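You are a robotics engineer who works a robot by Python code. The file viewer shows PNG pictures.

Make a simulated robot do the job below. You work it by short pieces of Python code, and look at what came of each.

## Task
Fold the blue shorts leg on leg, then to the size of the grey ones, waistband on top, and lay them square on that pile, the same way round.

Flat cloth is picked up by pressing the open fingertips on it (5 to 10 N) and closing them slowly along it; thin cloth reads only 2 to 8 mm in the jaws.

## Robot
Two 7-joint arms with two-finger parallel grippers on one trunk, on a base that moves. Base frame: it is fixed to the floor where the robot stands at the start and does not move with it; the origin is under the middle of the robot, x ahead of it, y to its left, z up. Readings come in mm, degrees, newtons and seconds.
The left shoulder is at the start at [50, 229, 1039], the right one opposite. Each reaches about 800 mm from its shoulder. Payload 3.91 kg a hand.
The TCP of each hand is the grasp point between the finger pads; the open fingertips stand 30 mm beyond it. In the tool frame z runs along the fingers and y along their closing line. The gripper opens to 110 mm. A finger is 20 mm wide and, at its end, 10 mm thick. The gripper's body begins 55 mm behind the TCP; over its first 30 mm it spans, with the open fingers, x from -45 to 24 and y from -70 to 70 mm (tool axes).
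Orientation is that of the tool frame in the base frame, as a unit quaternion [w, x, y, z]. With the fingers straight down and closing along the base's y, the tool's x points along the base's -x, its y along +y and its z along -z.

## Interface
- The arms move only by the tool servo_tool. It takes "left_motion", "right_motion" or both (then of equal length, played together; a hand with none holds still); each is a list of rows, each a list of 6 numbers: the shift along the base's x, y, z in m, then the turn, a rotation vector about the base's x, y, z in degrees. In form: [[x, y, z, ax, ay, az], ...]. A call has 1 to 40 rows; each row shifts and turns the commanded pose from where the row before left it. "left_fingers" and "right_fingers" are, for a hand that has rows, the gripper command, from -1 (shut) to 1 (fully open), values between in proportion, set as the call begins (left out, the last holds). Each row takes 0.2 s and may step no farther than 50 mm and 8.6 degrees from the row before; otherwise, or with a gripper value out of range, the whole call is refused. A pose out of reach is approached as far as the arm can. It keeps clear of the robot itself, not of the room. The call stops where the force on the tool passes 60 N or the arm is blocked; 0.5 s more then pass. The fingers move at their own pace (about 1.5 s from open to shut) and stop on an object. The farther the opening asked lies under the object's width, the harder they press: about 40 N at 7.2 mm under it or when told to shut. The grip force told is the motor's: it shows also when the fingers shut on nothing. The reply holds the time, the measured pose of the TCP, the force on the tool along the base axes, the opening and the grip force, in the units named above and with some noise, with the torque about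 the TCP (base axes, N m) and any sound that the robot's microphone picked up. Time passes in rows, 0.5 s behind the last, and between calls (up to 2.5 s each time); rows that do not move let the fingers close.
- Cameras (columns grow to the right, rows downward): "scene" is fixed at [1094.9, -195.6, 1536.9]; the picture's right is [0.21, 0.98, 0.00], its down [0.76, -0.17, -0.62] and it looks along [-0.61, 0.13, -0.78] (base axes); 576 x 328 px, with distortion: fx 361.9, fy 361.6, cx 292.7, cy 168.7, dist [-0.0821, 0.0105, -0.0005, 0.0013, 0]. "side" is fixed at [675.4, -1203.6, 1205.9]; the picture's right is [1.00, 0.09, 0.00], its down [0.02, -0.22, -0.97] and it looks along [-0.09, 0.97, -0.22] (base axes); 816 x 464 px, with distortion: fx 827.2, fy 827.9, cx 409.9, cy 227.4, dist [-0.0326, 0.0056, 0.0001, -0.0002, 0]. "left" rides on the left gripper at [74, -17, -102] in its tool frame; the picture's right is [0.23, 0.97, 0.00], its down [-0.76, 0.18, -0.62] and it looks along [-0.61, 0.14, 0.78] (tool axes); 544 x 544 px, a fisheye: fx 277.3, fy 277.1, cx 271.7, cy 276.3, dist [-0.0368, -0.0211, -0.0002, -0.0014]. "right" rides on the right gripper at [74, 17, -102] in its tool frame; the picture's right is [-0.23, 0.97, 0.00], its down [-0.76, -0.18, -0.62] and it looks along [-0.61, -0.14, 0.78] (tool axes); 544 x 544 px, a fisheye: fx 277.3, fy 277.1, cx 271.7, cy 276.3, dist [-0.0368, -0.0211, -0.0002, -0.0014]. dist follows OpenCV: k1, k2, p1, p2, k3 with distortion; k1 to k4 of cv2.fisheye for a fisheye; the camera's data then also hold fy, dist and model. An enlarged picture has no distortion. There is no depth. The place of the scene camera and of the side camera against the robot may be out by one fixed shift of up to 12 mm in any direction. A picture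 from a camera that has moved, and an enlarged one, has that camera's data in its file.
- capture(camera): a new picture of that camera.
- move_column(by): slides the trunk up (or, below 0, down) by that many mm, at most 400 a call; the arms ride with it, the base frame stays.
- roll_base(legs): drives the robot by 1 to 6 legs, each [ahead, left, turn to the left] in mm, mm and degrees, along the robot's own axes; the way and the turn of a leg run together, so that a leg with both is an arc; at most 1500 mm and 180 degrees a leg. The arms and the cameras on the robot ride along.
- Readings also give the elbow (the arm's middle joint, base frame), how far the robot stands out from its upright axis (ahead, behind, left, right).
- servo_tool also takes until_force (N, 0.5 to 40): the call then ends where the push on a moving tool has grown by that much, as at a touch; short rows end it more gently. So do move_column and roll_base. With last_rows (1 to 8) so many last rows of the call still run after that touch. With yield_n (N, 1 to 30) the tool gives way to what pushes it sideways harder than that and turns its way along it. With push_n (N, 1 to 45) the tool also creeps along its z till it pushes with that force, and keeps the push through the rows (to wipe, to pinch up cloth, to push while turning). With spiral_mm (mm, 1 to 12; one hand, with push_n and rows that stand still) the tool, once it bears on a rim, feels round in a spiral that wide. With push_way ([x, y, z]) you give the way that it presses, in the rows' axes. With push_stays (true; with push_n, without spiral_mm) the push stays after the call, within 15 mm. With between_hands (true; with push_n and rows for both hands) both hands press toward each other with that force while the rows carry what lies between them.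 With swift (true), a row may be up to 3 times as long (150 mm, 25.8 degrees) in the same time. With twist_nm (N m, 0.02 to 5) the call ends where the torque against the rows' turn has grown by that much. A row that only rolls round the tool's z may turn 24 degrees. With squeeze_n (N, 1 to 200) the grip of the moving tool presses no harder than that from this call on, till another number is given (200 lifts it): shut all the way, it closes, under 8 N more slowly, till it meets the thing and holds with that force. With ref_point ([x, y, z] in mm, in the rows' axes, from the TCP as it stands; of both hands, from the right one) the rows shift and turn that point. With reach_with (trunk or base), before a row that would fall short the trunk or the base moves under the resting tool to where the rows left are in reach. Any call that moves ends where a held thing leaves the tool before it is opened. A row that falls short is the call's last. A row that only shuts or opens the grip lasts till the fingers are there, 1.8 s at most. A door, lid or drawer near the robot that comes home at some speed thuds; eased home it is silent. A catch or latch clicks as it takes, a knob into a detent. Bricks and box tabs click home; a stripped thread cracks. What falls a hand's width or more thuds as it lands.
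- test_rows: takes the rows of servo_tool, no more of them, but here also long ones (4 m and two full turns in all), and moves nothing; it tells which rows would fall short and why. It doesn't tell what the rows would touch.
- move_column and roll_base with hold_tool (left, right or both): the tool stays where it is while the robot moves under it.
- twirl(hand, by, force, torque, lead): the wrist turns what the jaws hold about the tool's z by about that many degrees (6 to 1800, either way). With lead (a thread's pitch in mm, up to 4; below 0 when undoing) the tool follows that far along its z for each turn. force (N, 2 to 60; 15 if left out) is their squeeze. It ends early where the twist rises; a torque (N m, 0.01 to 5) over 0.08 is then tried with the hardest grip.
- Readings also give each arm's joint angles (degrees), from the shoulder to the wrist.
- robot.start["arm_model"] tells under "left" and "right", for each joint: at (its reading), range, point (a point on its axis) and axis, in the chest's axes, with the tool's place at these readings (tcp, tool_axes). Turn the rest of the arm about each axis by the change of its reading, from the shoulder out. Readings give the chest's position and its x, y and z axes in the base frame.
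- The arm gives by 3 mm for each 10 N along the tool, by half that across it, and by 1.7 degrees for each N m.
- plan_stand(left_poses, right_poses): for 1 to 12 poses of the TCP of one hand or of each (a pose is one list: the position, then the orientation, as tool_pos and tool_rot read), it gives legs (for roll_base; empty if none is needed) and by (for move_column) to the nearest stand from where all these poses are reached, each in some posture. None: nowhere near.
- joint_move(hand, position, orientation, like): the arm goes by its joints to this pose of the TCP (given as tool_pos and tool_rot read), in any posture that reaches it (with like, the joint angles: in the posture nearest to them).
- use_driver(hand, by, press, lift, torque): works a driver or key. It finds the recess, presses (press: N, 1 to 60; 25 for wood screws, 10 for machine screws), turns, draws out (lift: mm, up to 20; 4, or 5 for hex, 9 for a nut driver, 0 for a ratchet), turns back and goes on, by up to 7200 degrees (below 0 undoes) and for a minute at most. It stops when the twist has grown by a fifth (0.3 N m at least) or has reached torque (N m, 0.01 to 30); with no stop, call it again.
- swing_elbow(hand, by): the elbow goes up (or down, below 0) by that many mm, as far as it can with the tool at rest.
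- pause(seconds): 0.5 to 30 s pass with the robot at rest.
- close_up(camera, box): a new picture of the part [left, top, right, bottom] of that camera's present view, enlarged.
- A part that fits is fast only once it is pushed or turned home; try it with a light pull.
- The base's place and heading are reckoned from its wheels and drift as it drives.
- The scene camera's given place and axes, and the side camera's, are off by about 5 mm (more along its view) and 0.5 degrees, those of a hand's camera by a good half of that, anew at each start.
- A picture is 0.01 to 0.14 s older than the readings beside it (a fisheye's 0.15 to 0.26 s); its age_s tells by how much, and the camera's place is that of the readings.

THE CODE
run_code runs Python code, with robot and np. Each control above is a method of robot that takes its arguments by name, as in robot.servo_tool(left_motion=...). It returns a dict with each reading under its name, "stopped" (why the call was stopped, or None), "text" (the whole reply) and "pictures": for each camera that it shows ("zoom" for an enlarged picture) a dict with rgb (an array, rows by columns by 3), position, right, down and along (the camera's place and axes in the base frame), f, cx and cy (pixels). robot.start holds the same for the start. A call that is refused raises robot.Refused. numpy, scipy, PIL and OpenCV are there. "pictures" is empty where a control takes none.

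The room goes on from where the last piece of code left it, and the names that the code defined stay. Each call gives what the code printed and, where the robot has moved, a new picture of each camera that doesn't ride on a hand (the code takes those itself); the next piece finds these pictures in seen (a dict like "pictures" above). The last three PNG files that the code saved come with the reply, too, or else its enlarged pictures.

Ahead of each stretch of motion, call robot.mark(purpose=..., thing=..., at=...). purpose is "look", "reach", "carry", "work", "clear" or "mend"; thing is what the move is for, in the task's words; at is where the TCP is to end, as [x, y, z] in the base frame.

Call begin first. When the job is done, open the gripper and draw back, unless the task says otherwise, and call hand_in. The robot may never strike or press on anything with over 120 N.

Request:
begin()

```text
The code runs in /workdir/runs/start0.
time: 0.0
left_tool_pos: [491.1, 143.2, 1052.8]
left_tool_rot: [0.004, -0.001, 1.0, -0.001]
left_contact_force: [0.0, 0.0, 0.0]
left_wrist_torque: [0.0, 0.0, 0.0]
left_opening: 109.9
left_grasp_force: 0.1
left_joint angles: [123.3, 28.6, -103.0, 80.3, -62.4, 98.0, -129.5]
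left_elbow: [288.0, 360.0, 1189.1]
right_tool_pos: [334.1, -246.8, 1070.9]
right_tool_rot: [-0.002, -0.002, 1.0, 0.0]
right_contact_force: [0.0, 0.0, 0.0]
right_wrist_torque: [0.0, 0.0, 0.0]
right_opening: 109.9
right_grasp_force: 0.2
right_joint angles: [-10.2, 134.5, 36.7, 115.0, -41.9, 87.8, -137.2]
right_elbow: [106.0, -442.1, 1257.9]
trunk travel left (down, up): [-259.0, 244.0]
robot x, y, heading: [-0.3, -0.0, 0.2]
stands out: [540.0, 300.0, 430.0, 520.0]
chest position: [0.0, -0.1, 1038.9]
chest axes: [[1.0, 0.0, 0.0], [0.0, 1.0, 0.0], [0.0, 0.0, 1.0]]
at 0 s; pictures: scene, side
```

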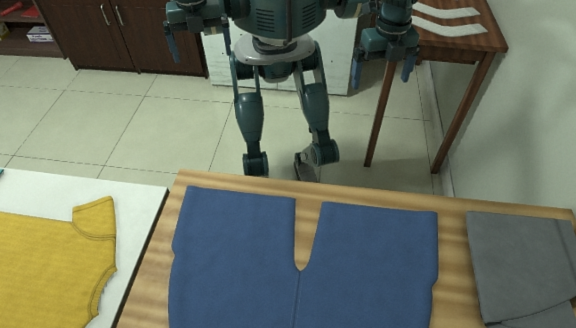

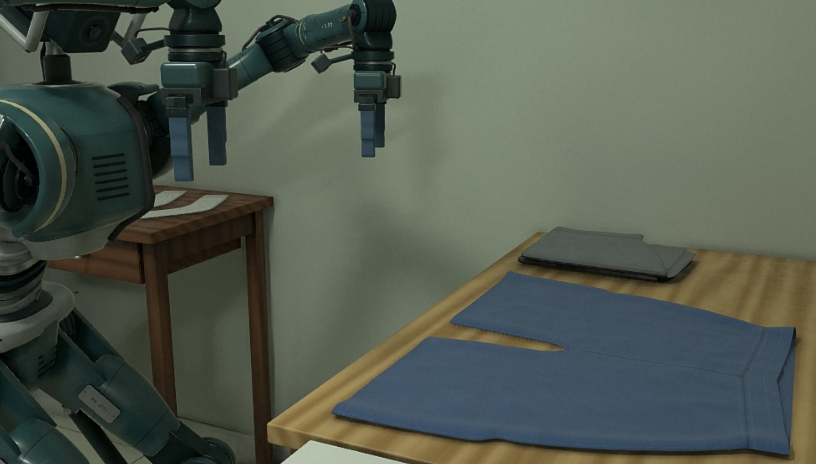

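```python
import cv2, json
from PIL import Image
print(robot.start.keys())
for k,v in robot.start['pictures'].items():
    print(k,{a:(b if a!='rgb' else b.shape) for a,b in v.items()})
print(robot.start['arm_model'])
P={}
for c in ['left','right']:
    r=robot.capture(camera=c)
    P[c]=r['pictures'][c]
    print(c,{a:(b if a!='rgb' else b.shape) for a,b in P[c].items()})
    Image.fromarray(P[c]['rgb']).resize((1088,1088),Image.LANCZOS).save(c+'0.png')
```

```text
dict_keys(['stopped', 'text', 'time', 'left_tool_pos', 'left_tool_rot', 'left_contact_force', 'left_wrist_torque', 'left_opening', 'left_grasp_force', 'left_joint angles', 'left_elbow', 'right_tool_pos', 'right_tool_rot', 'right_contact_force', 'right_wrist_torque', 'right_opening', 'right_grasp_force', 'right_joint angles', 'right_elbow', 'trunk travel left (down, up)', 'robot x, y, heading', 'stands out', 'chest position', 'chest axes', 'pictures', 'arm_model'])
scene {'position': array([1094.9, -195.6, 1536.9]), 'right': array([0.2141, 0.9768, 0.    ]), 'down': array([ 0.7637, -0.1674, -0.6235]), 'along': array([-0.6091,  0.1335, -0.7818]), 'f': 361.9, 'cx': 292.7, 'cy': 168.7, 'fy': 361.6, 'dist': array([-0.0821,  0.0105, -0.0005,  0.0013,  0.    ]), 'model': 'radial', 'age_s': 0.05, 'rgb': (328, 576, 3)}
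right {'position': array([ 260.9, -230.7, 1174.4]), 'right': array([ 0.2247,  0.9744, -0.0021]), 'down': array([ 0.7648, -0.175 ,  0.6201]), 'along': array([ 0.6038, -0.1409, -0.7845]), 'f': 277.3, 'cx': 271.7, 'cy': 276.3, 'fy': 277.1, 'dist': array([-0.0368, -0.0211, -0.0002, -0.0014]), 'model': 'fisheye', 'age_s': 0.211, 'rgb': (544, 544, 3)}
left {'position': array([ 417.5,  126.5, 1154.9]), 'right': array([-0.2275,  0.9738, -0.0047]), 'down': array([0.7567, 0.1798, 0.6285]), 'along': array([ 0.6129,  0.1393, -0.7778]), 'f': 277.3, 'cx': 271.7, 'cy': 276.3, 'fy': 277.1, 'dist': array([-0.0368, -0.0211, -0.0002, -0.0014]), 'model': 'fisheye', 'age_s': 0.227, 'rgb': (544, 544, 3)}
side {'position': array([  675.4, -1203.6,  1205.9]), 'right': array([0.9957, 0.093 , 0.    ]), 'down': array([ 0.0209, -0.2233, -0.9745]), 'along': array([-0.0906,  0.9703, -0.2243]), 'f': 827.2, 'cx': 409.9, 'cy': 227.4, 'fy': 827.9, 'dist': array([-0.0326,  0.0056,  0.0001, -0.0002,  0.    ]), 'model': 'radial', 'age_s': 0.042, 'rgb': (464, 816, 3)}
{'left': {'at': [123.25, 28.61, -103.03, 80.34, -62.38, 98.03, -129.5], 'range': [[-66.0, 170.0], [-23.0, 147.0], [-147.0, 147.0], [2.0, 144.0], [-164.0, 164.0], [-115.0, 115.0], [-172.0, 172.0]], 'point': [[50.0, 164.6, 0.0], [50.0, 229.0, 0.0], [118.3, 273.5, 44.8], [287.9, 360.3, 150.6], [361.1, 299.4, 174.0], [489.5, 143.8, 204.0], [490.0, 143.7, 149.0]], 'axis': [[0.0, -1.0, 0.0], [-0.5483, 0.0, 0.8363], [-0.7342, -0.4788, -0.4814], [0.444, 0.1979, -0.8739], [-0.6296, 0.7628, -0.1472], [0.7707, 0.6372, 0.0053], [-0.009, 0.0025, 1.0]], 'slides': [False, False, False, False, False, False, False], 'tcp': [491.2, 143.3, 14.0], 'tool_axes': [[-1.0, -0.0014, -0.009], [-0.0014, 1.0, -0.0025], [0.009, -0.0025, -1.0]]}, 'right': {'at': [-10.22, 134.53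, 36.69, 115.0, -41.92, 87.81, -137.25], 'range': [[-66.0, 170.0], [-23.0, 147.0], [-147.0, 147.0], [2.0, 144.0], [-164.0, 164.0], [-115.0, 115.0], [-172.0, 172.0]], 'point': [[50.0, -164.6, 0.0], [50.0, -229.0, 0.0], [61.6, -295.3, 64.2], [105.9, -441.6, 219.5], [185.6, -385.6, 230.4], [334.8, -246.7, 222.1], [334.6, -246.7, 167.1]], 'axis': [[0.0, -1.0, 0.0], [-0.9841, 0.0, 0.1775], [0.1245, -0.7129, 0.6902], [-0.4866, 0.5624, 0.6686], [0.7311, 0.6811, -0.0408], [-0.6816, 0.7317, 0.0015], [-0.0029, -0.0007, -1.0]], 'slides': [False, False, False, False, False, False, False], 'tcp': [334.2, -246.8, 32.1], 'tool_axes': [[-1.0, -0.0038, 0.0029], [-0.0038, 1.0, -0.0007], [-0.0029, -0.0007, -1.0]]}}
left {'position': array([ 417.5,  126.5, 1154.9]), 'right': array([-0.2275,  0.9738, -0.0047]), 'down': array([0.7567, 0.1798, 0.6285]), 'along': array([ 0.6129,  0.1393, -0.7778]), 'f': 277.3, 'cx': 271.7, 'cy': 276.3, 'fy': 277.1, 'dist': array([-0.0368, -0.0211, -0.0002, -0.0014]), 'model': 'fisheye', 'age_s': 0.227, 'rgb': (544, 544, 3)}
right {'position': array([ 260.9, -230.7, 1174.4]), 'right': array([ 0.2247,  0.9744, -0.0021]), 'down': array([ 0.7648, -0.175 ,  0.6201]), 'along': array([ 0.6038, -0.1409, -0.7845]), 'f': 277.3, 'cx': 271.7, 'cy': 276.3, 'fy': 277.1, 'dist': array([-0.0368, -0.0211, -0.0002, -0.0014]), 'model': 'fisheye', 'age_s': 0.211, 'rgb': (544, 544, 3)}
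at 0 s; pictures: left0.png, right0.png
```

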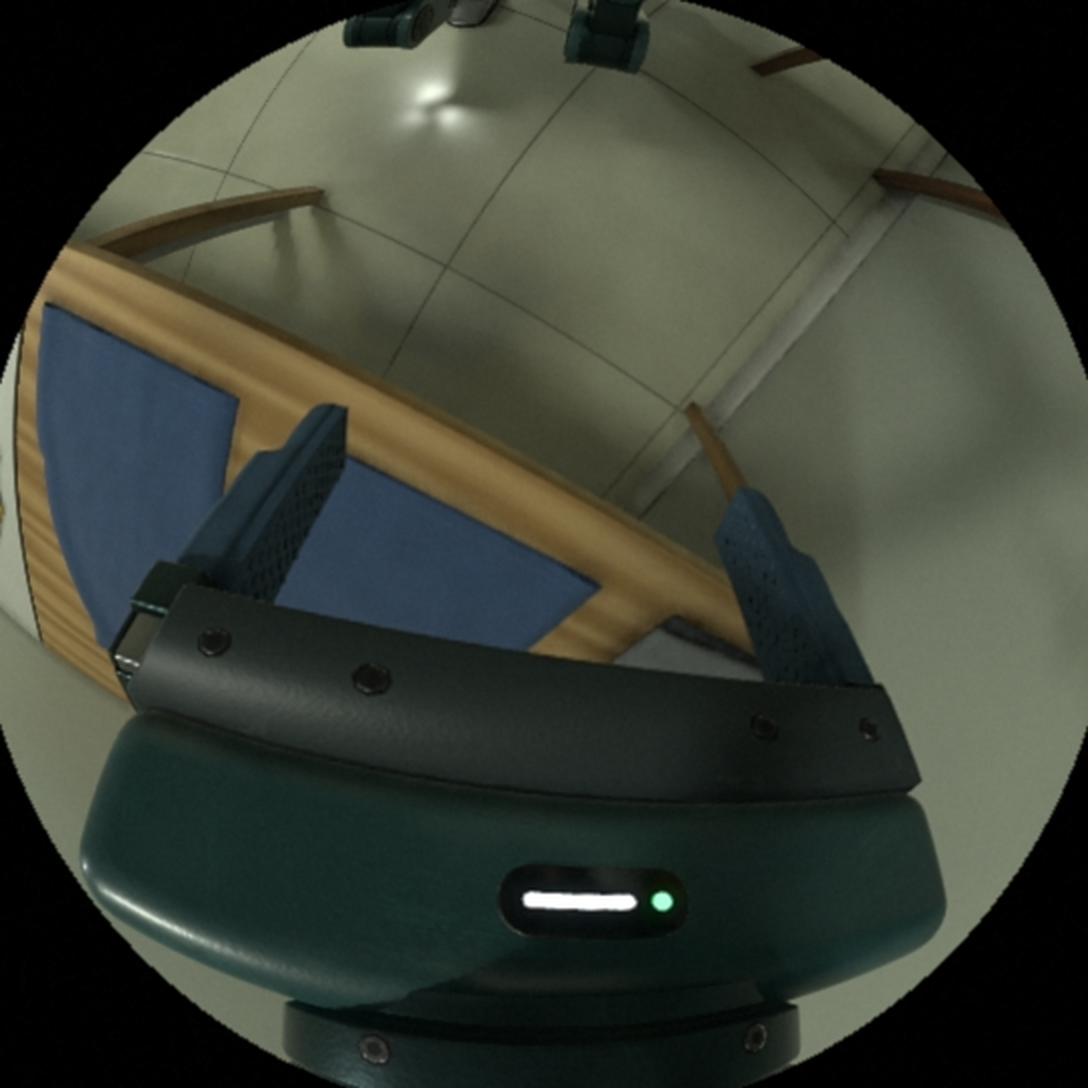

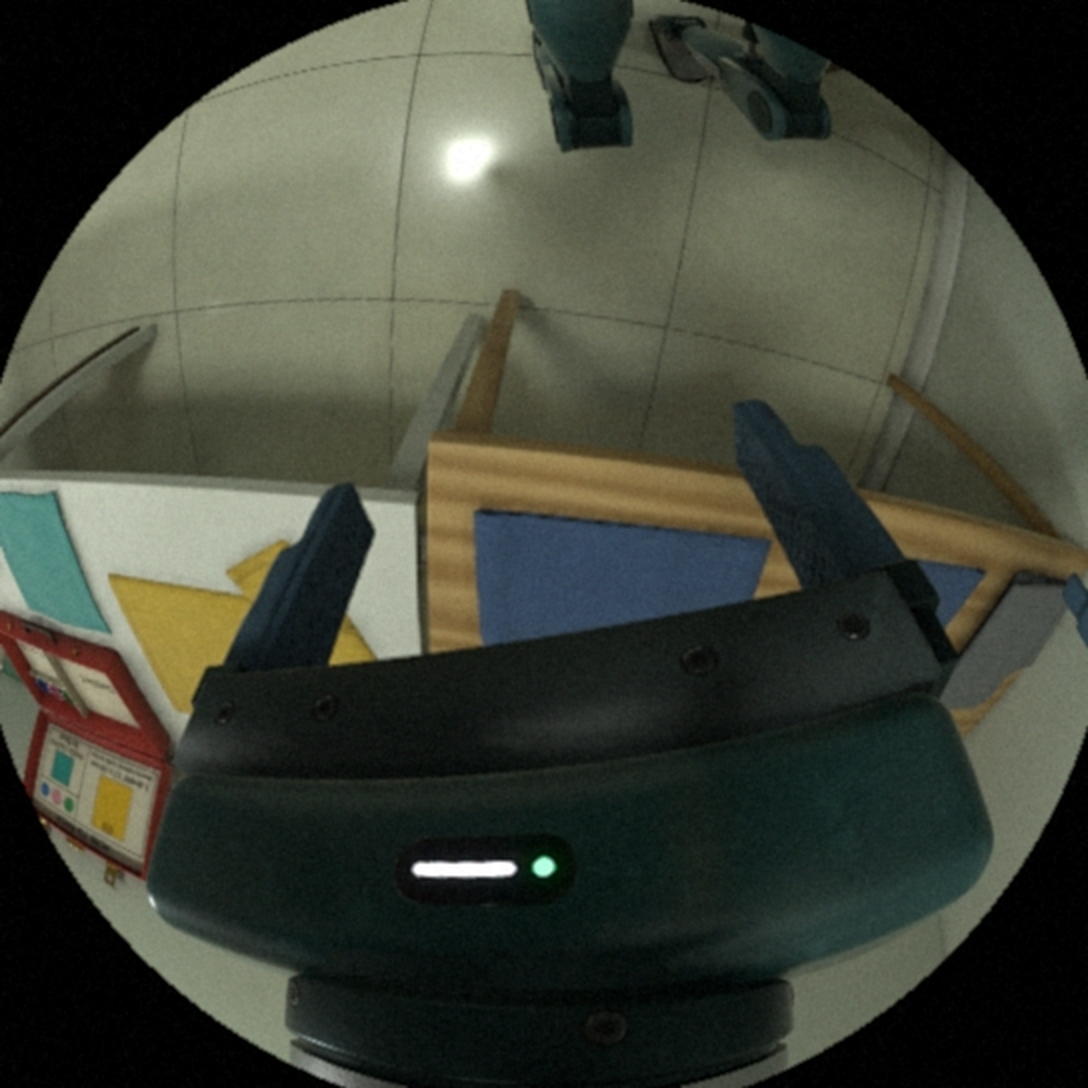

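```python
Z={}
def cu(cam,box,name):
    r=robot.close_up(camera=cam,box=box)
    p=r['pictures']['zoom']; Z[name]=p
    Image.fromarray(p['rgb']).save(name+'.png')
    print(name,{a:(b if a!='rgb' else b.shape) for a,b in p.items()})
    return p
cu('side',[500,205,716,305],'s_grey')
cu('scene',[440,190,576,328],'c_grey')
cu('side',[320,250,816,464],'s_blue')
```

```text
s_grey {'position': array([  675.4, -1203.6,  1205.9]), 'right': array([0.9957, 0.093 , 0.    ]), 'down': array([ 0.0209, -0.2233, -0.9745]), 'along': array([-0.0906,  0.9703, -0.2243]), 'f': 3104.3, 'cx': -338.5, 'cy': 125.3, 'age_s': 0.042, 'rgb': (459, 816, 3)}
c_grey {'position': array([1094.9, -195.6, 1536.9]), 'right': array([0.2141, 0.9768, 0.    ]), 'down': array([ 0.7637, -0.1674, -0.6235]), 'along': array([-0.6091,  0.1335, -0.7818]), 'f': 792.3, 'cx': -128.6, 'cy': -47.5, 'age_s': 0.05, 'rgb': (326, 576, 3)}
s_blue {'position': array([  675.4, -1203.6,  1205.9]), 'right': array([0.9957, 0.093 , 0.    ]), 'down': array([ 0.0209, -0.2233, -0.9745]), 'along': array([-0.0906,  0.9703, -0.2243]), 'f': 1348.5, 'cx': 146.9, 'cy': 65.1, 'age_s': 0.042, 'rgb': (459, 816, 3)}
at 0 s; pictures: s_grey.png, c_grey.png, s_blue.png
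```

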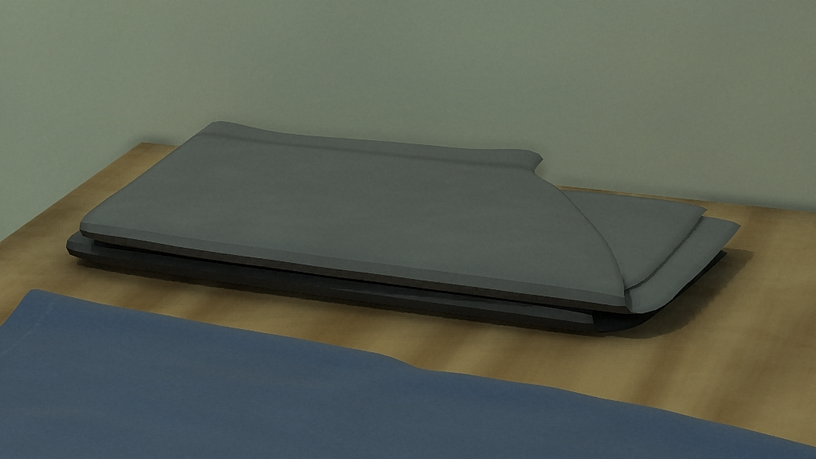

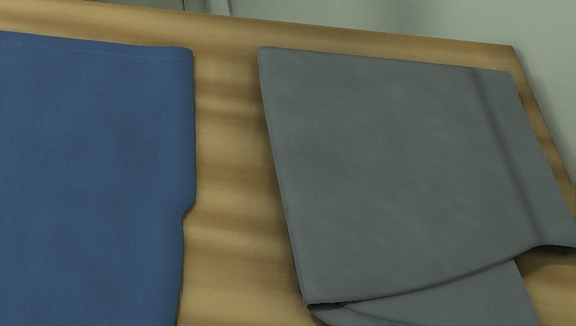

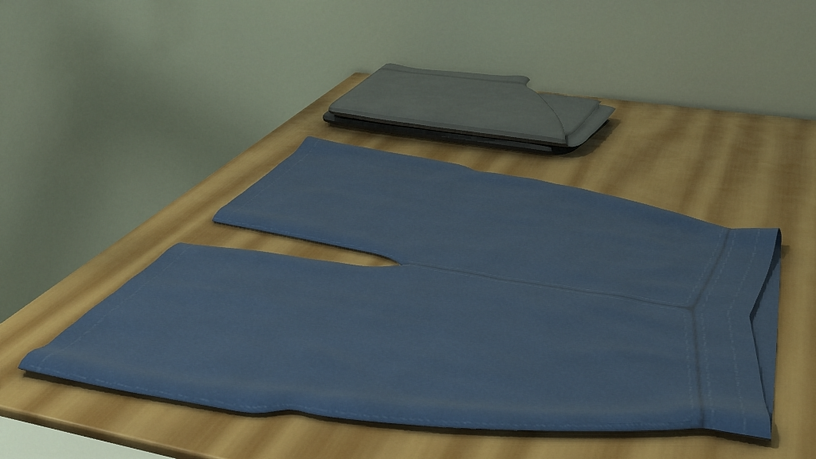

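```python
def ray(p,u,v):
    fx=p['f']; fy=p.get('fy',fx)
    K=np.array([[fx,0,p['cx']],[0,fy,p['cy']],[0,0,1.]])
    pt=np.array([[[u,v]]],float)
    if p.get('model')=='fisheye':
        q=cv2.fisheye.undistortPoints(pt,K,np.array(p['dist'],float))[0,0]
    elif 'dist' in p and p['dist'] is not None:
        q=cv2.undistortPoints(pt,K,np.array(p['dist'],float))[0,0]
    else: q=np.array([(u-p['cx'])/fx,(v-p['cy'])/fy])
    d=q[0]*np.array(p['right'])+q[1]*np.array(p['down'])+np.array(p['along'])
    return np.array(p['position'],float),d/np.linalg.norm(d)
def onz(p,u,v,z):
    o,d=ray(p,u,v); return o+d*(z-o[2])/d[2]
def proj(p,X):
    X=np.asarray(X,float).reshape(-1,3)-p['position']
    x=X@p['right'];y=X@p['down'];z=X@p['along']
    fx=p['f']; fy=p.get('fy',fx)
    if p.get('model')=='fisheye':
        r=np.hypot(x,y)+1e-9; th=np.arctan2(r,z); k=p['dist']
        td=th*(1+k[0]*th**2+k[1]*th**4+k[2]*th**6+k[3]*th**8)
        a=x/r*td;b=y/r*td
        a[th>1.45]=1e3
    else:
        a=x/z;b=y/z
        if 'dist' in p and p['dist'] is not None:
            k1,k2,p1,p2,k3=p['dist']; r2=a*a+b*b; s=1+k1*r2+k2*r2**2+k3*r2**3
            a,b=a*s+2*p1*a*b+p2*(r2+2*a*a), b*s+p1*(r2+2*b*b)+2*p2*a*b
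        a[z<0]=1e3
    return np.stack([a*fx+p['cx'],b*fy+p['cy']],1)
def tri(*obs):
    A=np.zeros((3,3));b=np.zeros(3);R=[]
    for p,u,v in obs:
        o,d=ray(p,u,v);M=np.eye(3)-np.outer(d,d);A+=M;b+=M@o;R.append((o,M))
    X=np.linalg.solve(A,b)
    return X.round(1),[round(float(np.linalg.norm(M@(X-o))),1) for o,M in R]
def ortho(p,z,x0=350,x1=1050,y0=-400,y1=700,s=1.0,grid=True):
    # up = +x, left = +y
    xs=np.arange(x1,x0,-1/s); ys=np.arange(y1,y0,-1/s)
    XX,YY=np.meshgrid(xs,ys,indexing='ij')
    uv=proj(p,np.stack([XX.ravel(),YY.ravel(),np.full(XX.size,z)],1)).astype(np.float32)
    im=cv2.remap(p['rgb'],uv[:,0].reshape(XX.shape),uv[:,1].reshape(XX.shape),cv2.INTER_CUBIC)
    im=np.ascontiguousarray(im)
    if grid:
        ov=im.copy()
        for x in range(int(np.ceil(x0/50)*50),x1,50):
            r=int(round((x1-x)*s)); cv2.line(ov,(0,r),(im.shape[1],r),(255,255,255),1)
        for y in range(int(np.ceil(y0/50)*50),y1,50):
            c=int(round((y1-y)*s)); cv2.line(ov,(c,0),(c,im.shape[0]),(255,255,255),1)
        im=cv2.addWeighted(ov,0.22,im,0.78,0)
        for x in range(int(np.ceil(x0/50)*50),x1,50):
            cv2.putText(im,str(x),(2,int((x1-x)*s)-2),0,0.4,(255,255,0),1)
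        for y in range(int(np.ceil(y0/50)*50),y1,50):
            cv2.putText(im,str(y),(int((y1-y)*s)+2,12),0,0.4,(255,255,0),1)
    return im
S0=robot.start['pictures']
sc,sd=S0['scene'],S0['side']
print('table near right corner',tri((sc,179,170),(sd,267,423),(P['right'],215,219)))
print('table near left corner',tri((Z['c_grey'],513,46),(Z['s_grey'],141,143)))
print('R hem outer',tri((sc,188,185.5),(Z['s_blue'],20,368),(P['right'],238,256),(P['left'],23,152)))
print('R hem inner',tri((sc,296,198),(Z['s_blue'],179,244),(P['right'],385,271),(P['left'],119.5,200)))
print('L hem inner',tri((sc,323,202),(Z['s_blue'],214,219)))
print('L hem outer',tri((Z['c_grey'],192,49),(Z['s_blue'],309,137),(P['left'],300,293)))
print('crotch',tri((sc,300,271),(Z['s_blue'],400,264)))
print('grey near fold',tri((Z['c_grey'],259,48),(Z['s_grey'],81,223)))
print('grey near waist',tri((Z['c_grey'],511,72),(Z['s_grey'],217,122)))
print('grey far fold',tri((Z['c_grey'],306,304),(Z['s_grey'],626,296)))
```

```text
table near right corner (array([ 435.3, -365.4,  777.2]), [5.3, 4.9, 3.7])
table near left corner (array([791.3, 600. , 784.5]), [0.3, 0.3])
R hem outer (array([ 509.2, -344. ,  787.2]), [2.1, 3.3, 5.7, 9.3])
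R hem inner (array([603.3, -82.3, 784.2]), [3.3, 4.3, 8.2, 8.8])
L hem inner (array([627.8, -16.4, 785.8]), [0.9, 0.9])
L hem outer (array([722.7, 245.9, 794.6]), [1.4, 2.7, 3.5])
crotch (array([ 790.1, -112.5,  784.7]), [1.2, 1.2])
grey near fold (array([745. , 305.4, 811.2]), [0.7, 0.7])
grey near waist (array([829.7, 547.4, 810.5]), [1.1, 1.1])
grey far fold (array([990.4, 214.3, 807. ]), [1.0, 1.0])
at 0 s; pictures: none, as the robot has not moved
```

```python
Image.fromarray(ortho(sc,786,400,1300,-600,700,0.9)).save('o1.png')
Image.fromarray(ortho(Z['s_blue'],786,400,1300,-600,700,0.9)).save('o2.png')
Image.fromarray(ortho(Z['s_grey'],810,650,1150,100,700,1.8)).save('o3.png')
```

```text
at 0 s; pictures: o1.png, o2.png, o3.png
```

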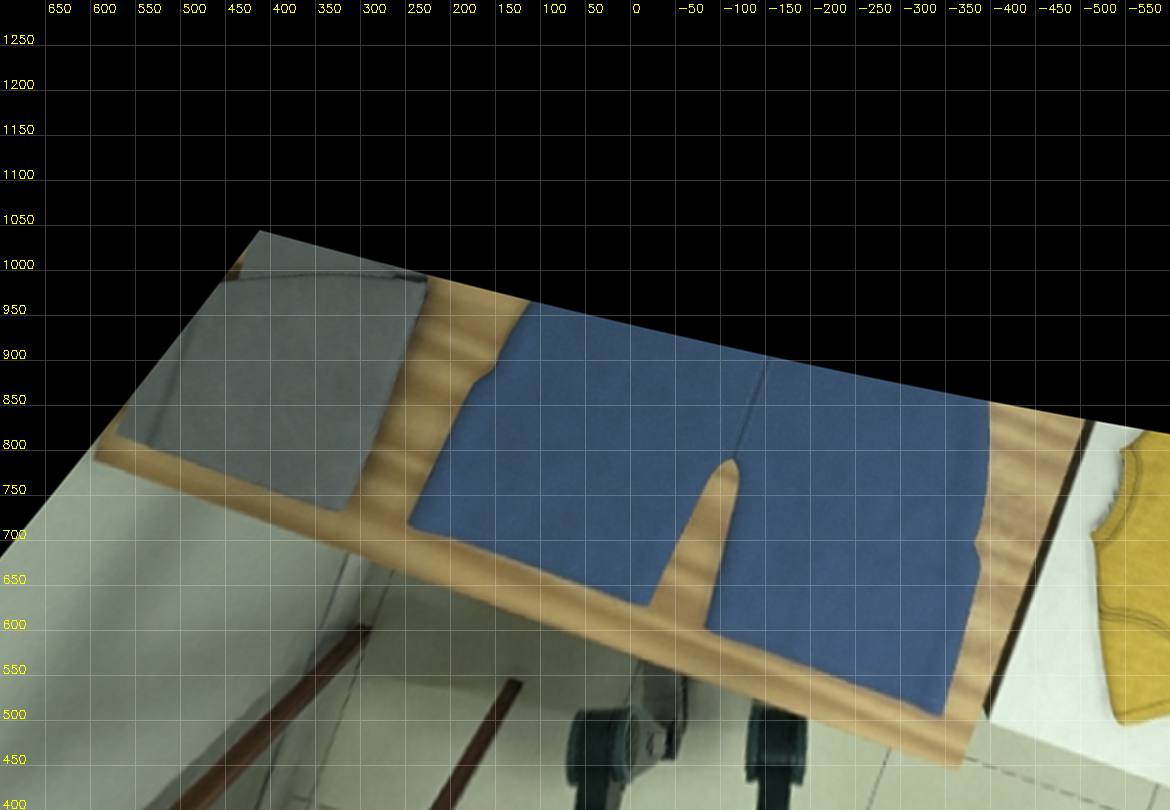

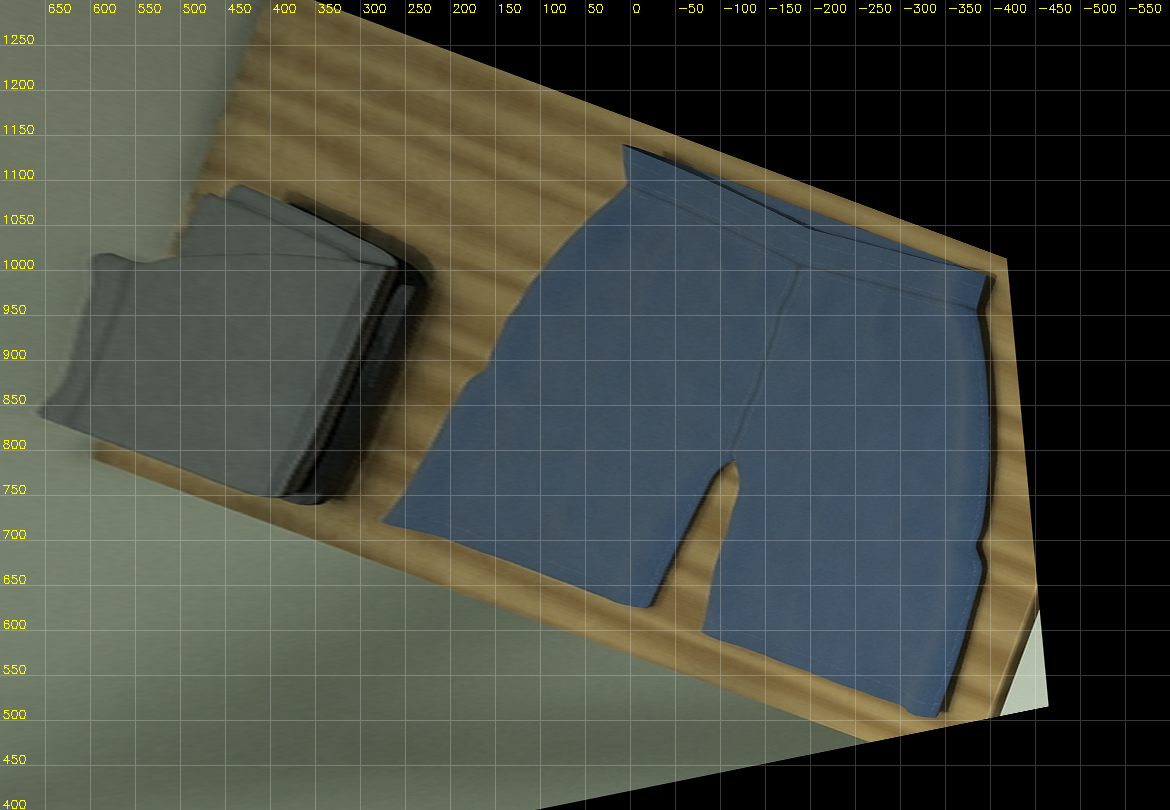

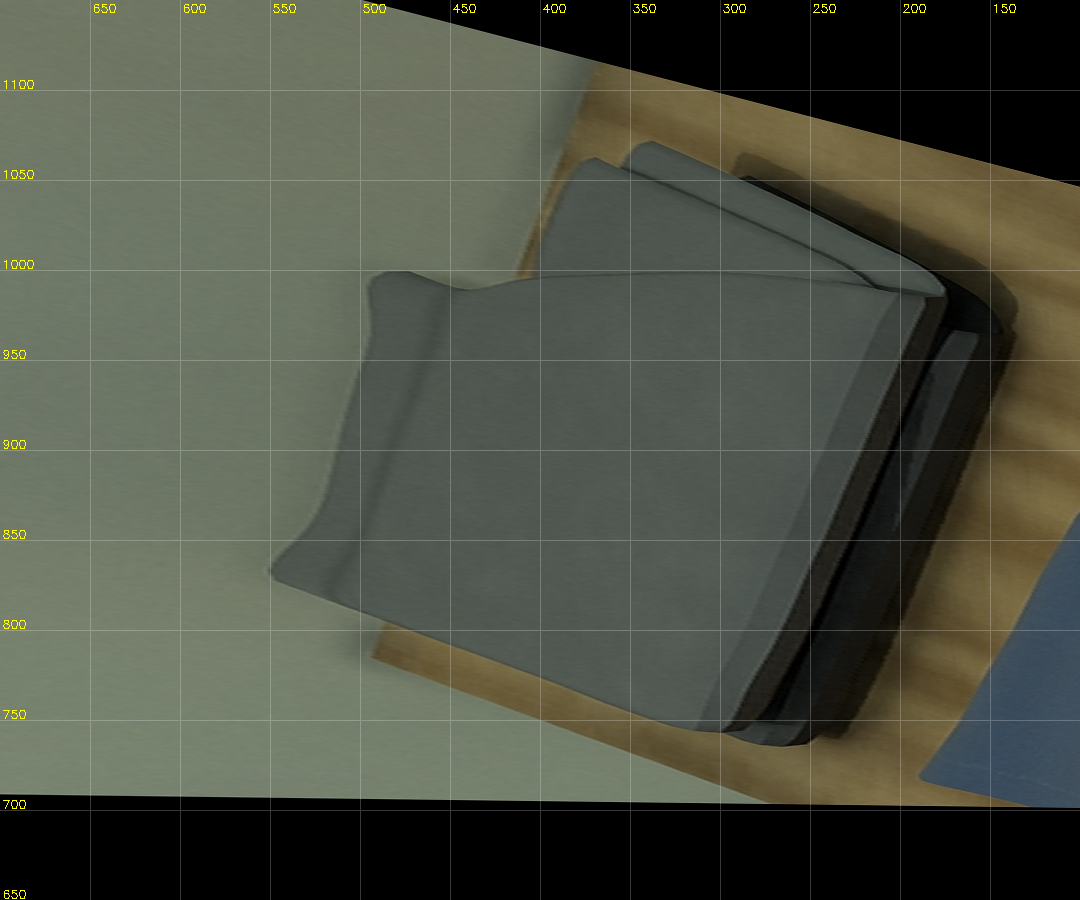

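```python
cu('side',[0,60,420,464],'s_body')
cu('scene',[150,0,450,200],'c_body')
cu('side',[680,300,816,464],'s_waist')
```

```text
s_body {'position': array([  675.4, -1203.6,  1205.9]), 'right': array([0.9957, 0.093 , 0.    ]), 'down': array([ 0.0209, -0.2233, -0.9745]), 'along': array([-0.0906,  0.9703, -0.2243]), 'f': 931.7, 'cx': 483.7, 'cy': 190.0, 'age_s': 0.042, 'rgb': (459, 816, 3)}
c_body {'position': array([1094.9, -195.6, 1536.9]), 'right': array([0.2141, 0.9768, 0.    ]), 'down': array([ 0.7637, -0.1674, -0.6235]), 'along': array([-0.6091,  0.1335, -0.7818]), 'f': 573.1, 'cx': 276.2, 'cy': 275.9, 'age_s': 0.05, 'rgb': (326, 576, 3)}
s_waist {'position': array([  675.4, -1203.6,  1205.9]), 'right': array([0.9957, 0.093 , 0.    ]), 'down': array([ 0.0209, -0.2233, -0.9745]), 'along': array([-0.0906,  0.9703, -0.2243]), 'f': 2287.1, 'cx': -371.6, 'cy': -201.4, 'age_s': 0.042, 'rgb': (459, 816, 3)}
at 0 s; pictures: s_body.png, c_body.png, s_waist.png
```

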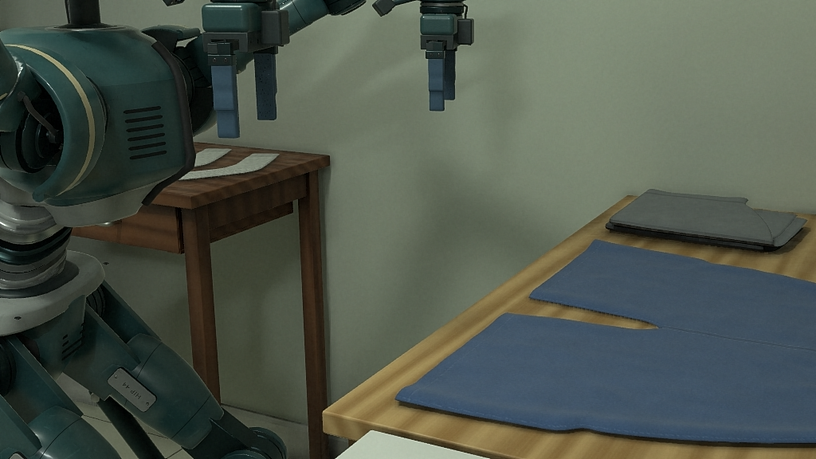

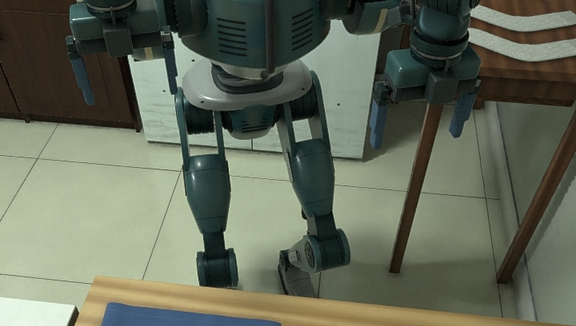

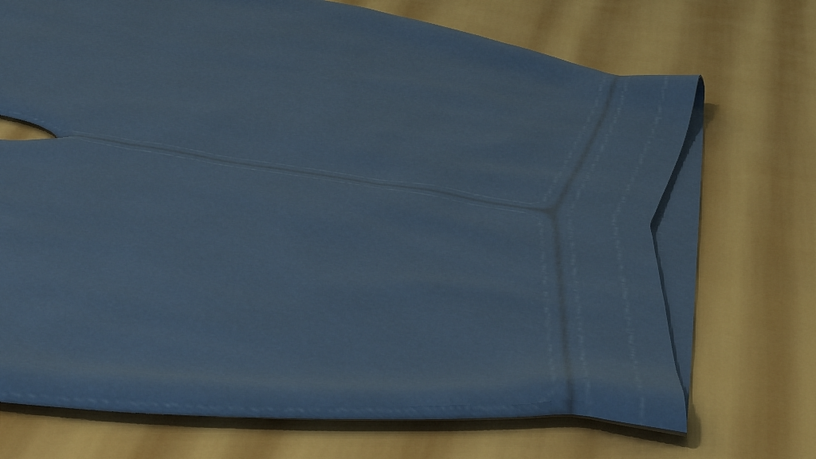

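```python
from scipy.spatial.transform import Rotation as Rot
TH=np.radians(-19.7)
U=np.array([np.cos(TH),np.sin(TH),0]);V=np.array([-np.sin(TH),np.cos(TH),0]);W=np.array([0,0,1.])
MT=np.stack([U,V,W],1)
def B(u,v,z): return MT@np.array([u,v,z],float)
def T(X): return (MT.T@np.asarray(X,float)).round(1)
print('left knee',tri((Z['c_body'],328,245),(Z['s_body'],265,440)))
print('chest front bottom',tri((Z['c_body'],268,75),(Z['s_body'],150,203)))
print('pelvis front',tri((Z['c_body'],255,104),(Z['s_body'],98,290)))
print('side table corner',tri((sc,508,49),(sd,273,198)), T(tri((sc,508,49),(sd,273,198))[0]))
print('side table corner2',T(onz(sd,148,238,tri((sc,508,49),(sd,273,198))[0][2])))
for px in [(505,255),(520,300),(485,170),(478,120)]:
    print('skirting',T(onz(Z['c_body'],*px,0)),T(onz(Z['c_body'],px[0]+20,px[1],80)))
for px in [(610,497),(690,410),(890,210)]:
    print('skirting L floor',T(onz(P['left'],px[0]/2,px[1]/2,0)))
for n,X in dict(tr=[435.3,-365.4,777],tl=[791,600,784],Ro=[509.2,-344,787],Ri=[603,-82,784],Li=[628,-16,786],Lo=[722,246,794],cr=[790,-112.5,785]).items(): print(n,T(X))
pw=Z['s_waist']
for z in (783,788,793):
    print(z,'waist R',T(onz(pw,686,430,z)),'waist L',T(onz(pw,700,77,z)),'front mid',T(onz(pw,651,226,z)),'seam',T(onz(pw,553,210,z)),'crotch',T(onz(pw,55,135,z)))
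def orthoT(p,z,u0=500,u1=1150,v0=-250,v1=900,s=1.0,grid=True):
    q=dict(p)
    for k in ('position','right','down','along'): q[k]=MT.T@np.array(p[k],float)
    return ortho(q,z,u0,u1,v0,v1,s,grid)
Image.fromarray(orthoT(sc,786)).save('o1.png')
Image.fromarray(orthoT(Z['s_blue'],788)).save('o2.png')
```

```text
left knee (array([197.1, 132.6, 474.4]), [1.4, 1.4])
chest front bottom (array([ 96.2,   6.7, 897.6]), [0.0, 0.0])
pelvis front (array([ 14.1,  -6.8, 774.2]), [2.4, 2.4])
side table corner (array([134.9, 833. , 802.7]), [2.5, 2.5]) [-153.8  829.7  802.7]
side table corner2 [-148.4  364.6  802.7]
skirting [-315.9  818.     0. ] [-251.   851.5   80. ]
skirting [-120.9  844.     0. ] [-65.5 872.1  80. ]
skirting [-766.8  791.9    0. ] [-679.5  836.    80. ]
skirting [-1098.3   793.6     0. ] [-994.7  844.3   80. ]
skirting L floor [896.8 803.8   0. ]
skirting L floor [596.2 815.3   0. ]
skirting L floor [-144.2  879.1    0. ]
tr [ 533.  -197.3  777. ]
tl [542.4 831.5 784. ]
Ro [ 595.4 -152.2  787. ]
Ri [595.3 126.1 784. ]
Li [596.6 196.6 786. ]
Lo [596.8 475.  794. ]
cr [781.7 160.4 785. ]
783 waist R [1069.7  -28.9  783. ] waist L [1070.8  397.4  783. ] front mid [1052.5  170.7  783. ] seam [1010.9  171.4  783. ] crotch [777.7 166.6 783. ]
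788 waist R [1069.4  -39.3  788. ] waist L [1070.5  382.   788. ] front mid [1052.4  158.   788. ] seam [1011.3  158.6  788. ] crotch [780.8 154.  788. ]
793 waist R [1069.1  -49.6  793. ] waist L [1070.1  366.6  793. ] front mid [1052.2  145.3  793. ] seam [1011.6  145.9  793. ] crotch [783.9 141.3 793. ]
at 0 s; pictures: o1.png, o2.png
```

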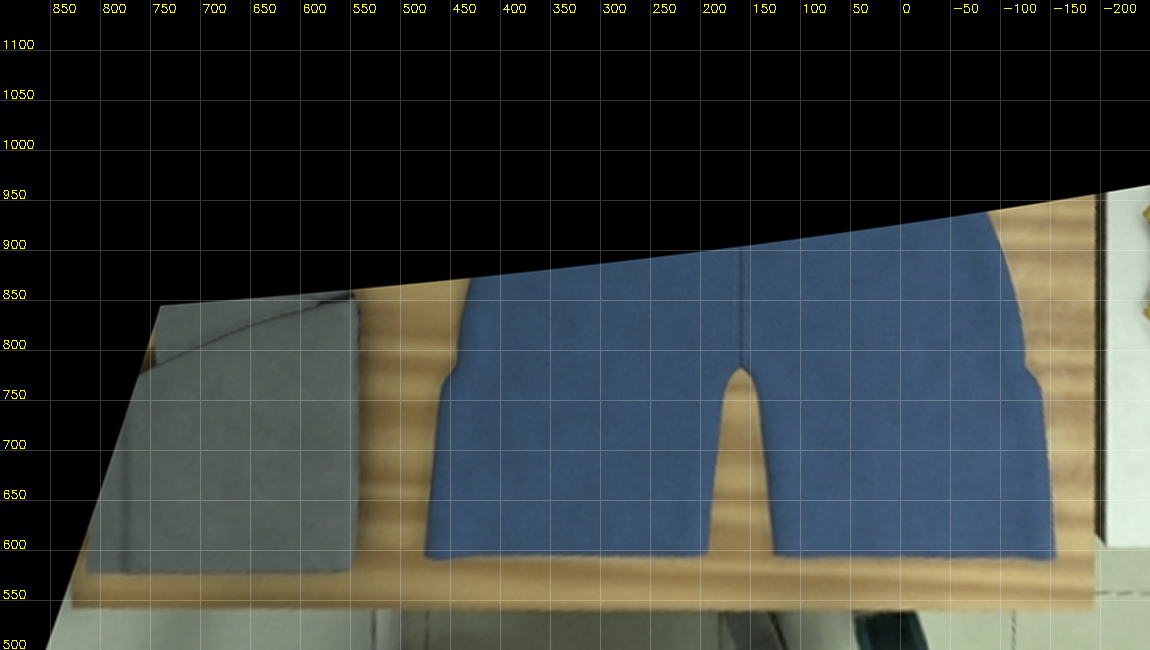

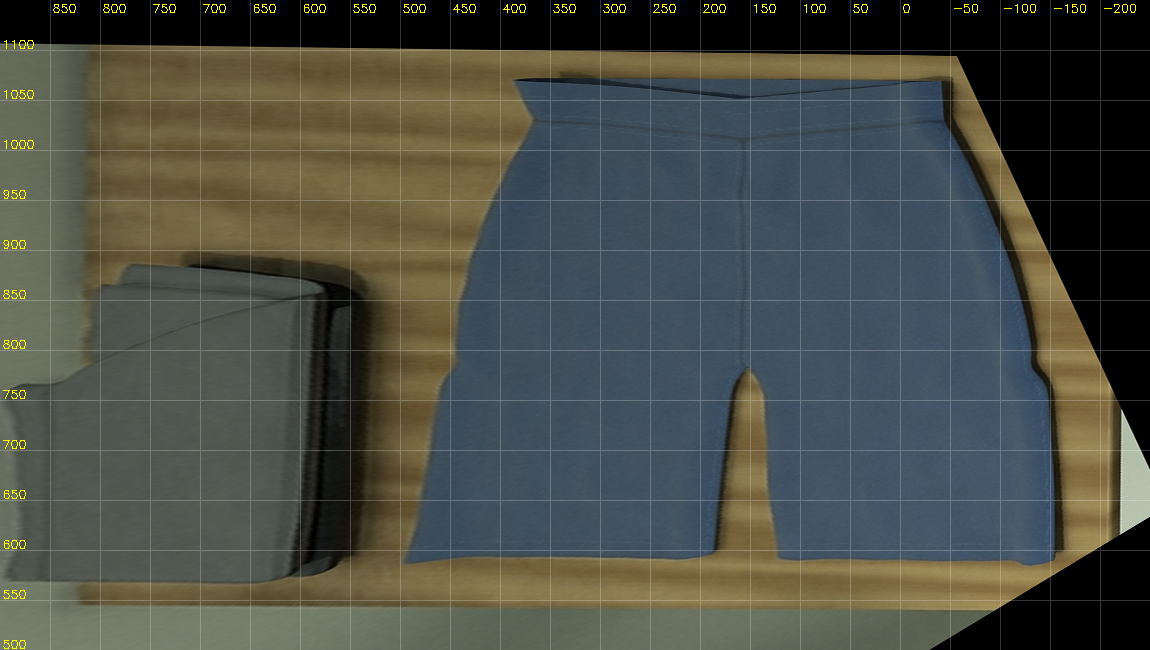

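```python
def ori(yaw=0,tilt=0,roll=0):
    # table frame; yaw about z; tilt>0: fingers point toward +u(after yaw); roll>0: fingers point toward +v
    return Rot.from_euler('z',np.degrees(TH)+yaw,degrees=True)*Rot.from_euler('x',roll,degrees=True)*Rot.from_euler('y',180-tilt,degrees=True)
def quat(R):
    q=R.as_quat(); return [float(q[3]),float(q[0]),float(q[1]),float(q[2])]
def pose(u,v,z,**k): return [float(a) for a in B(u,v,z)]+quat(ori(**k))
print(ori(tilt=30).as_matrix().round(2))
def showplan(r):
    print({k:v for k,v in r.items() if k not in('pictures',)})
for tilt in (0,25):
  for far in ('left','right'):
    F=[pose(1040,-15,812,tilt=tilt),pose(1040,161,980,tilt=tilt),pose(1040,337,820,tilt=tilt)]
    N=[pose(625,-120,812),pose(625,161,1050),pose(625,442,820)]
    try:
        r=robot.plan_stand(left_poses=F if far=='left' else N,right_poses=N if far=='left' else F)
        print(tilt,far); showplan(r)
    except Exception as e: print(e)
r=robot.plan_stand(left_poses=[pose(1040,161,812)]); showplan(r)
r=robot.plan_stand(left_poses=[pose(1140,161,812)]); showplan(r)
r=robot.plan_stand(left_poses=[pose(1240,161,812)]); showplan(r)
```

```text
[[-0.82  0.34  0.47]
 [ 0.29  0.94 -0.17]
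 [-0.5   0.   -0.87]]
0 left
{'stopped': None, 'text': 'legs: None\nby: None', 'legs': None, 'by': None}
0 right
{'stopped': None, 'text': 'legs: None\nby: None', 'legs': None, 'by': None}
25 left
{'stopped': None, 'text': 'legs: None\nby: None', 'legs': None, 'by': None}
25 right
{'stopped': None, 'text': 'legs: None\nby: None', 'legs': None, 'by': None}
{'stopped': None, 'text': 'legs: [[375.0, 75.0, 0.0], [0.0, 0.0, -90.0]]\nby: 0.0', 'legs': [[375.0, 75.0, 0.0], [0.0, 0.0, -90.0]], 'by': 0.0}
{'stopped': None, 'text': 'legs: None\nby: None', 'legs': None, 'by': None}
{'stopped': None, 'text': 'legs: None\nby: None', 'legs': None, 'by': None}
at 0 s; pictures: scene, side
```

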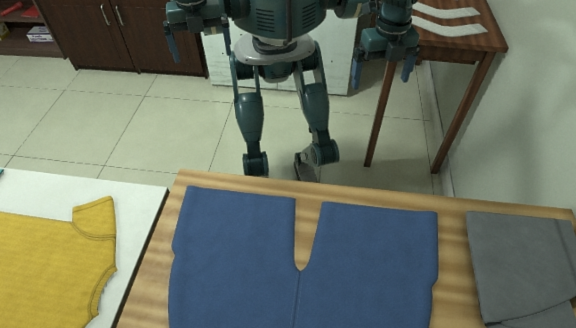

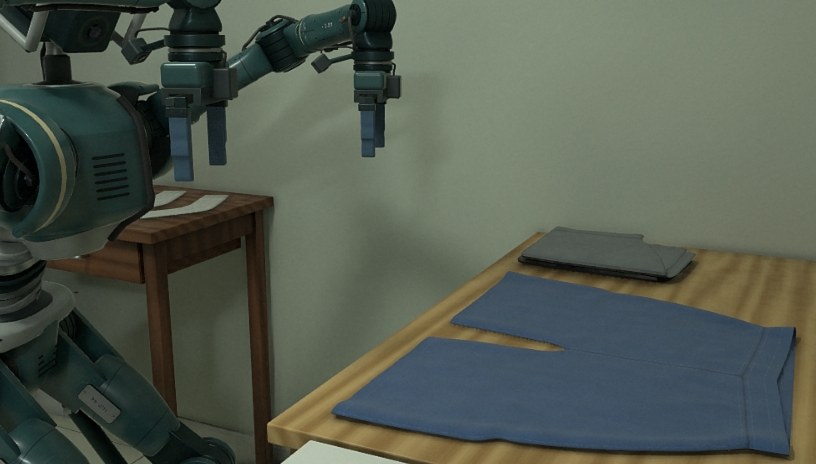

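```python
def stand_of(legs,x=-0.3,y=0,h=0.2):
    for a,l,t in legs:
        hh=np.radians(h+t/2); x+=a*np.cos(hh)-l*np.sin(hh); y+=a*np.sin(hh)+l*np.cos(hh); h+=t
    return T([x,y,0])[:2],round(h+19.7,1)
import time
t0=time.time()
for u in (860,900,940,980,1020,1060,1100):
    r=robot.plan_stand(left_poses=[pose(u,300,812)],right_poses=[pose(u,100,812)])
    print(u,r['legs'],r['by'],r['legs'] and stand_of(r['legs']),round(time.time()-t0))
for u in (1000,1060,1100,1140):
    r=robot.plan_stand(left_poses=[pose(u,300,812,tilt=35)],right_poses=[pose(u,100,812,tilt=35)])
    print('tilt',u,r['legs'],r['by'],r['legs'] and stand_of(r['legs']),round(time.time()-t0))
```

```text
860 [[375.0, 0.0, 0.0], [0.0, 0.0, -15.0]] 0.0 (array([352.3, 127.5]), 4.9) 0
900 [[450.0, 75.0, 0.0], [0.0, 0.0, -15.0]] 0.0 (array([397.3, 223.6]), 4.9) 0
940 [[450.0, 75.0, 0.0], [0.0, 0.0, -15.0]] 0.0 (array([397.3, 223.6]), 4.9) 0
980 [[450.0, 75.0, 0.0], [0.0, 0.0, -15.0]] 0.0 (array([397.3, 223.6]), 4.9) 1
1020 None None None 1
1060 None None None 1
1100 None None None 1
tilt 1000 [[450.0, 75.0, 0.0], [0.0, 0.0, -15.0]] 0.0 (array([397.3, 223.6]), 4.9) 1
tilt 1060 [[450.0, 75.0, 0.0], [0.0, 0.0, -15.0]] 0.0 (array([397.3, 223.6]), 4.9) 1
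tilt 1100 None None None 1
tilt 1140 None None None 1
at 0 s; pictures: scene, side
```

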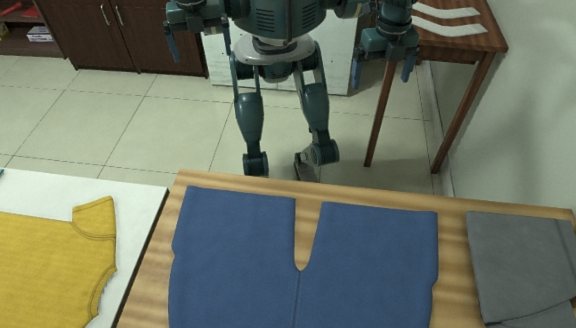

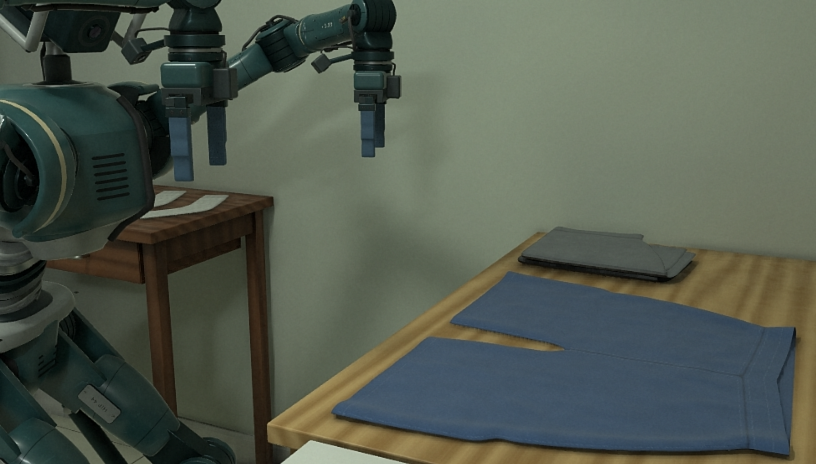

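```python
from scipy.optimize import least_squares
AM=robot.start['arm_model']
def rotm(ax,a):
    ax=ax/np.linalg.norm(ax);K=np.array([[0,-ax[2],ax[1]],[ax[2],0,-ax[0]],[-ax[1],ax[0],0]])
    return np.eye(3)+np.sin(a)*K+(1-np.cos(a))*K@K
def fk(side,q):
    m=AM[side];R=np.eye(3);t=np.zeros(3);pts=[];axs=[]
    for i in range(7):
        p=np.array(m['point'][i]);ax=np.array(m['axis'][i])
        pts.append(R@p+t);axs.append(R@ax)
        Ri=rotm(ax,np.radians(q[i]-m['at'][i]))
        t=t+R@(p-Ri@p);R=R@Ri
    return R@np.array(m['tcp'])+t,R@np.array(m['tool_axes']).T,np.array(pts),np.array(axs)
for s in AM:
    p,R,pts,_=fk(s,AM[s]['at']); print(s,np.linalg.norm(pts[3]-pts[1]),np.linalg.norm(pts[5]-pts[3]),np.linalg.norm(p-pts[5]))
    q=list(AM[s]['at'])
    for e in (2,10,20,30,45,60,90,120,144):
        q[3]=e; pts=fk(s,q)[2]; print(e,round(np.linalg.norm(pts[5]-pts[1])),end='; ')
    print()
r=robot.plan_stand(left_poses=[pose(300,-1200,1000)]); print(r['legs'])
for v in (-100,0,100,200,300,400):
  for u in (1000,1015):
    r=robot.plan_stand(left_poses=[pose(u,v+200,812)],right_poses=[pose(u,v-200,812)])
    print(u,v,r['legs'],r['by'],r['legs'] and stand_of(r['legs']))
```

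```text
left 310.67098351793334 300.6099965071022 190.0082629782189
2 611; 10 611; 20 608; 30 600; 45 579; 60 548; 90 460; 120 340; 144 227; 
right 310.65063978688346 300.6459379402955 190.00097368171564
2 611; 10 611; 20 608; 30 600; 45 579; 60 548; 90 460; 120 340; 144 227; 
[[-375.0, -1050.0, 0.0]]
1000 -100 None None None
1015 -100 None None None
1000 0 None None None
1015 0 None None None
1000 100 None None None
1015 100 None None None
1000 200 [[450.0, 75.0, 0.0], [0.0, 0.0, -15.0]] 0.0 (array([397.3, 223.6]), 4.9)
1015 200 None None None
1000 300 [[450.0, 75.0, 0.0], [0.0, 0.0, -15.0]] 0.0 (array([397.3, 223.6]), 4.9)
1015 300 None None None
1000 400 None None None
1015 400 None None None
at 0 s; pictures: scene, side
```

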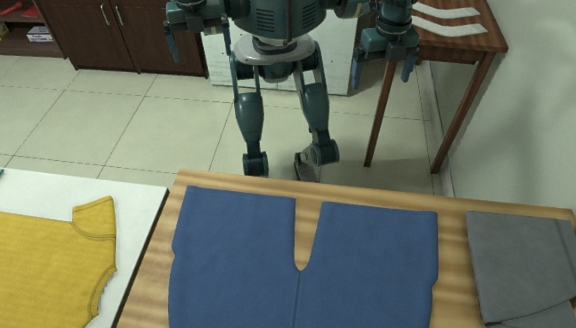

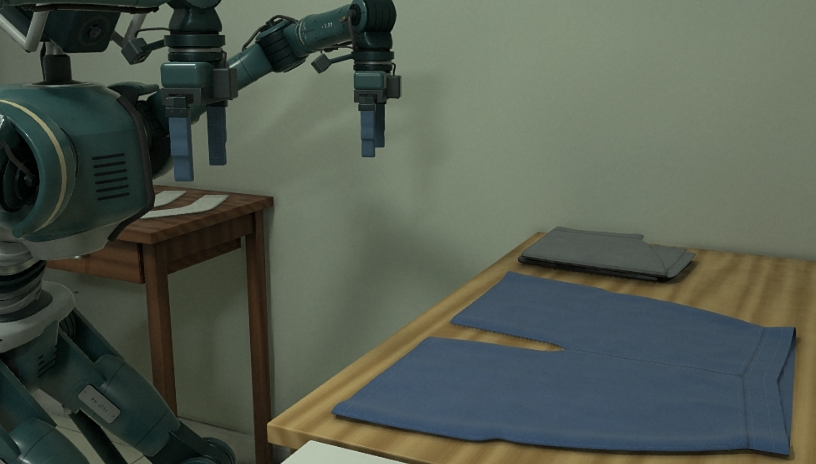

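```python
for px in [(155,175),(152,140),(140,110),(128,88),(140,215),(112,245)]:
    o,d=ray(sd,*px); print(px,(o+d*(0-o[1])/d[1]).round(),(o+d*(-80-o[1])/d[1]).round())
ST=robot.start
def Rq(q): return Rot.from_quat([q[1],q[2],q[3],q[0]])
def cur(side,st=None):
    st=st or ST
    return np.array(st[side+'_tool_pos'],float),Rq(st[side+'_tool_rot'])
def rows_to(p0,R0,wps):
    out=[]
    for p,R in wps:
        out.append([float(a) for a in np.r_[(np.array(p)-p0)/1000,(R*R0.inv()).as_rotvec(degrees=True)]]); p0=np.array(p);R0=R
    return out
def virt(stand,p,R):
    # pose as seen from the stand (u0,v0,heading rel. table), re-expressed at the present stand
    x,y,h=ST['robot x, y, heading']
    Rs=Rot.from_euler('z',np.degrees(TH)+stand[2],degrees=True); Rn=Rot.from_euler('z',h,degrees=True)
    D=Rn*Rs.inv()
    return D.apply(np.array(p)-B(stand[0],stand[1],0))+np.array([x,y,0]),D*R
def tst(L=None,Rr=None):
    kw={}
    if L: kw['left_motion']=rows_to(*cur('left'),L)
    if Rr: kw['right_motion']=rows_to(*cur('right'),Rr)
    r=robot.test_rows(**kw); return r
def wp(u,v,z,**k): return (B(u,v,z),ori(**k))
s=(380,400,-10)
L=[virt(s,*w) for w in [wp(1000,360,950,tilt=15),wp(1030,360,870,tilt=30,yaw=-10),wp(1030,360,808,tilt=30,yaw=-10),wp(1030,290,920,tilt=30,yaw=-10)]]
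Rr=[virt(s,*w) for w in [wp(700,300,950),wp(625,465,870),wp(625,465,812),wp(625,300,1000)]]
r=tst(L,Rr); print(r['text']); print(r.keys())
```

```text
(155, 175) [ 172.    0. 1001.] [ 206.  -80. 1015.]
(152, 140) [ 171.    0. 1055.] [ 205.  -80. 1065.]
(140, 110) [ 155.    0. 1100.] [ 190.  -80. 1107.]
(128, 88) [ 139.    0. 1133.] [ 175.  -80. 1137.]
(140, 215) [143.   0. 938.] [179. -80. 956.]
(112, 245) [ 94.   0. 889.] [133. -80. 910.]
right hand would fall short: row 1, 2, 3, 4 (row 1: joint 1, 2 at its end (1 is at the shoulder); short by 49.0 mm and 2.0 degrees; another posture of the arm reaches the last pose; with reach_with the robot looks for a place from which the rows are in reach)
dict_keys(['stopped', 'text', 'right hand would fall short', 'pictures'])
at 0 s; pictures: scene, side
```

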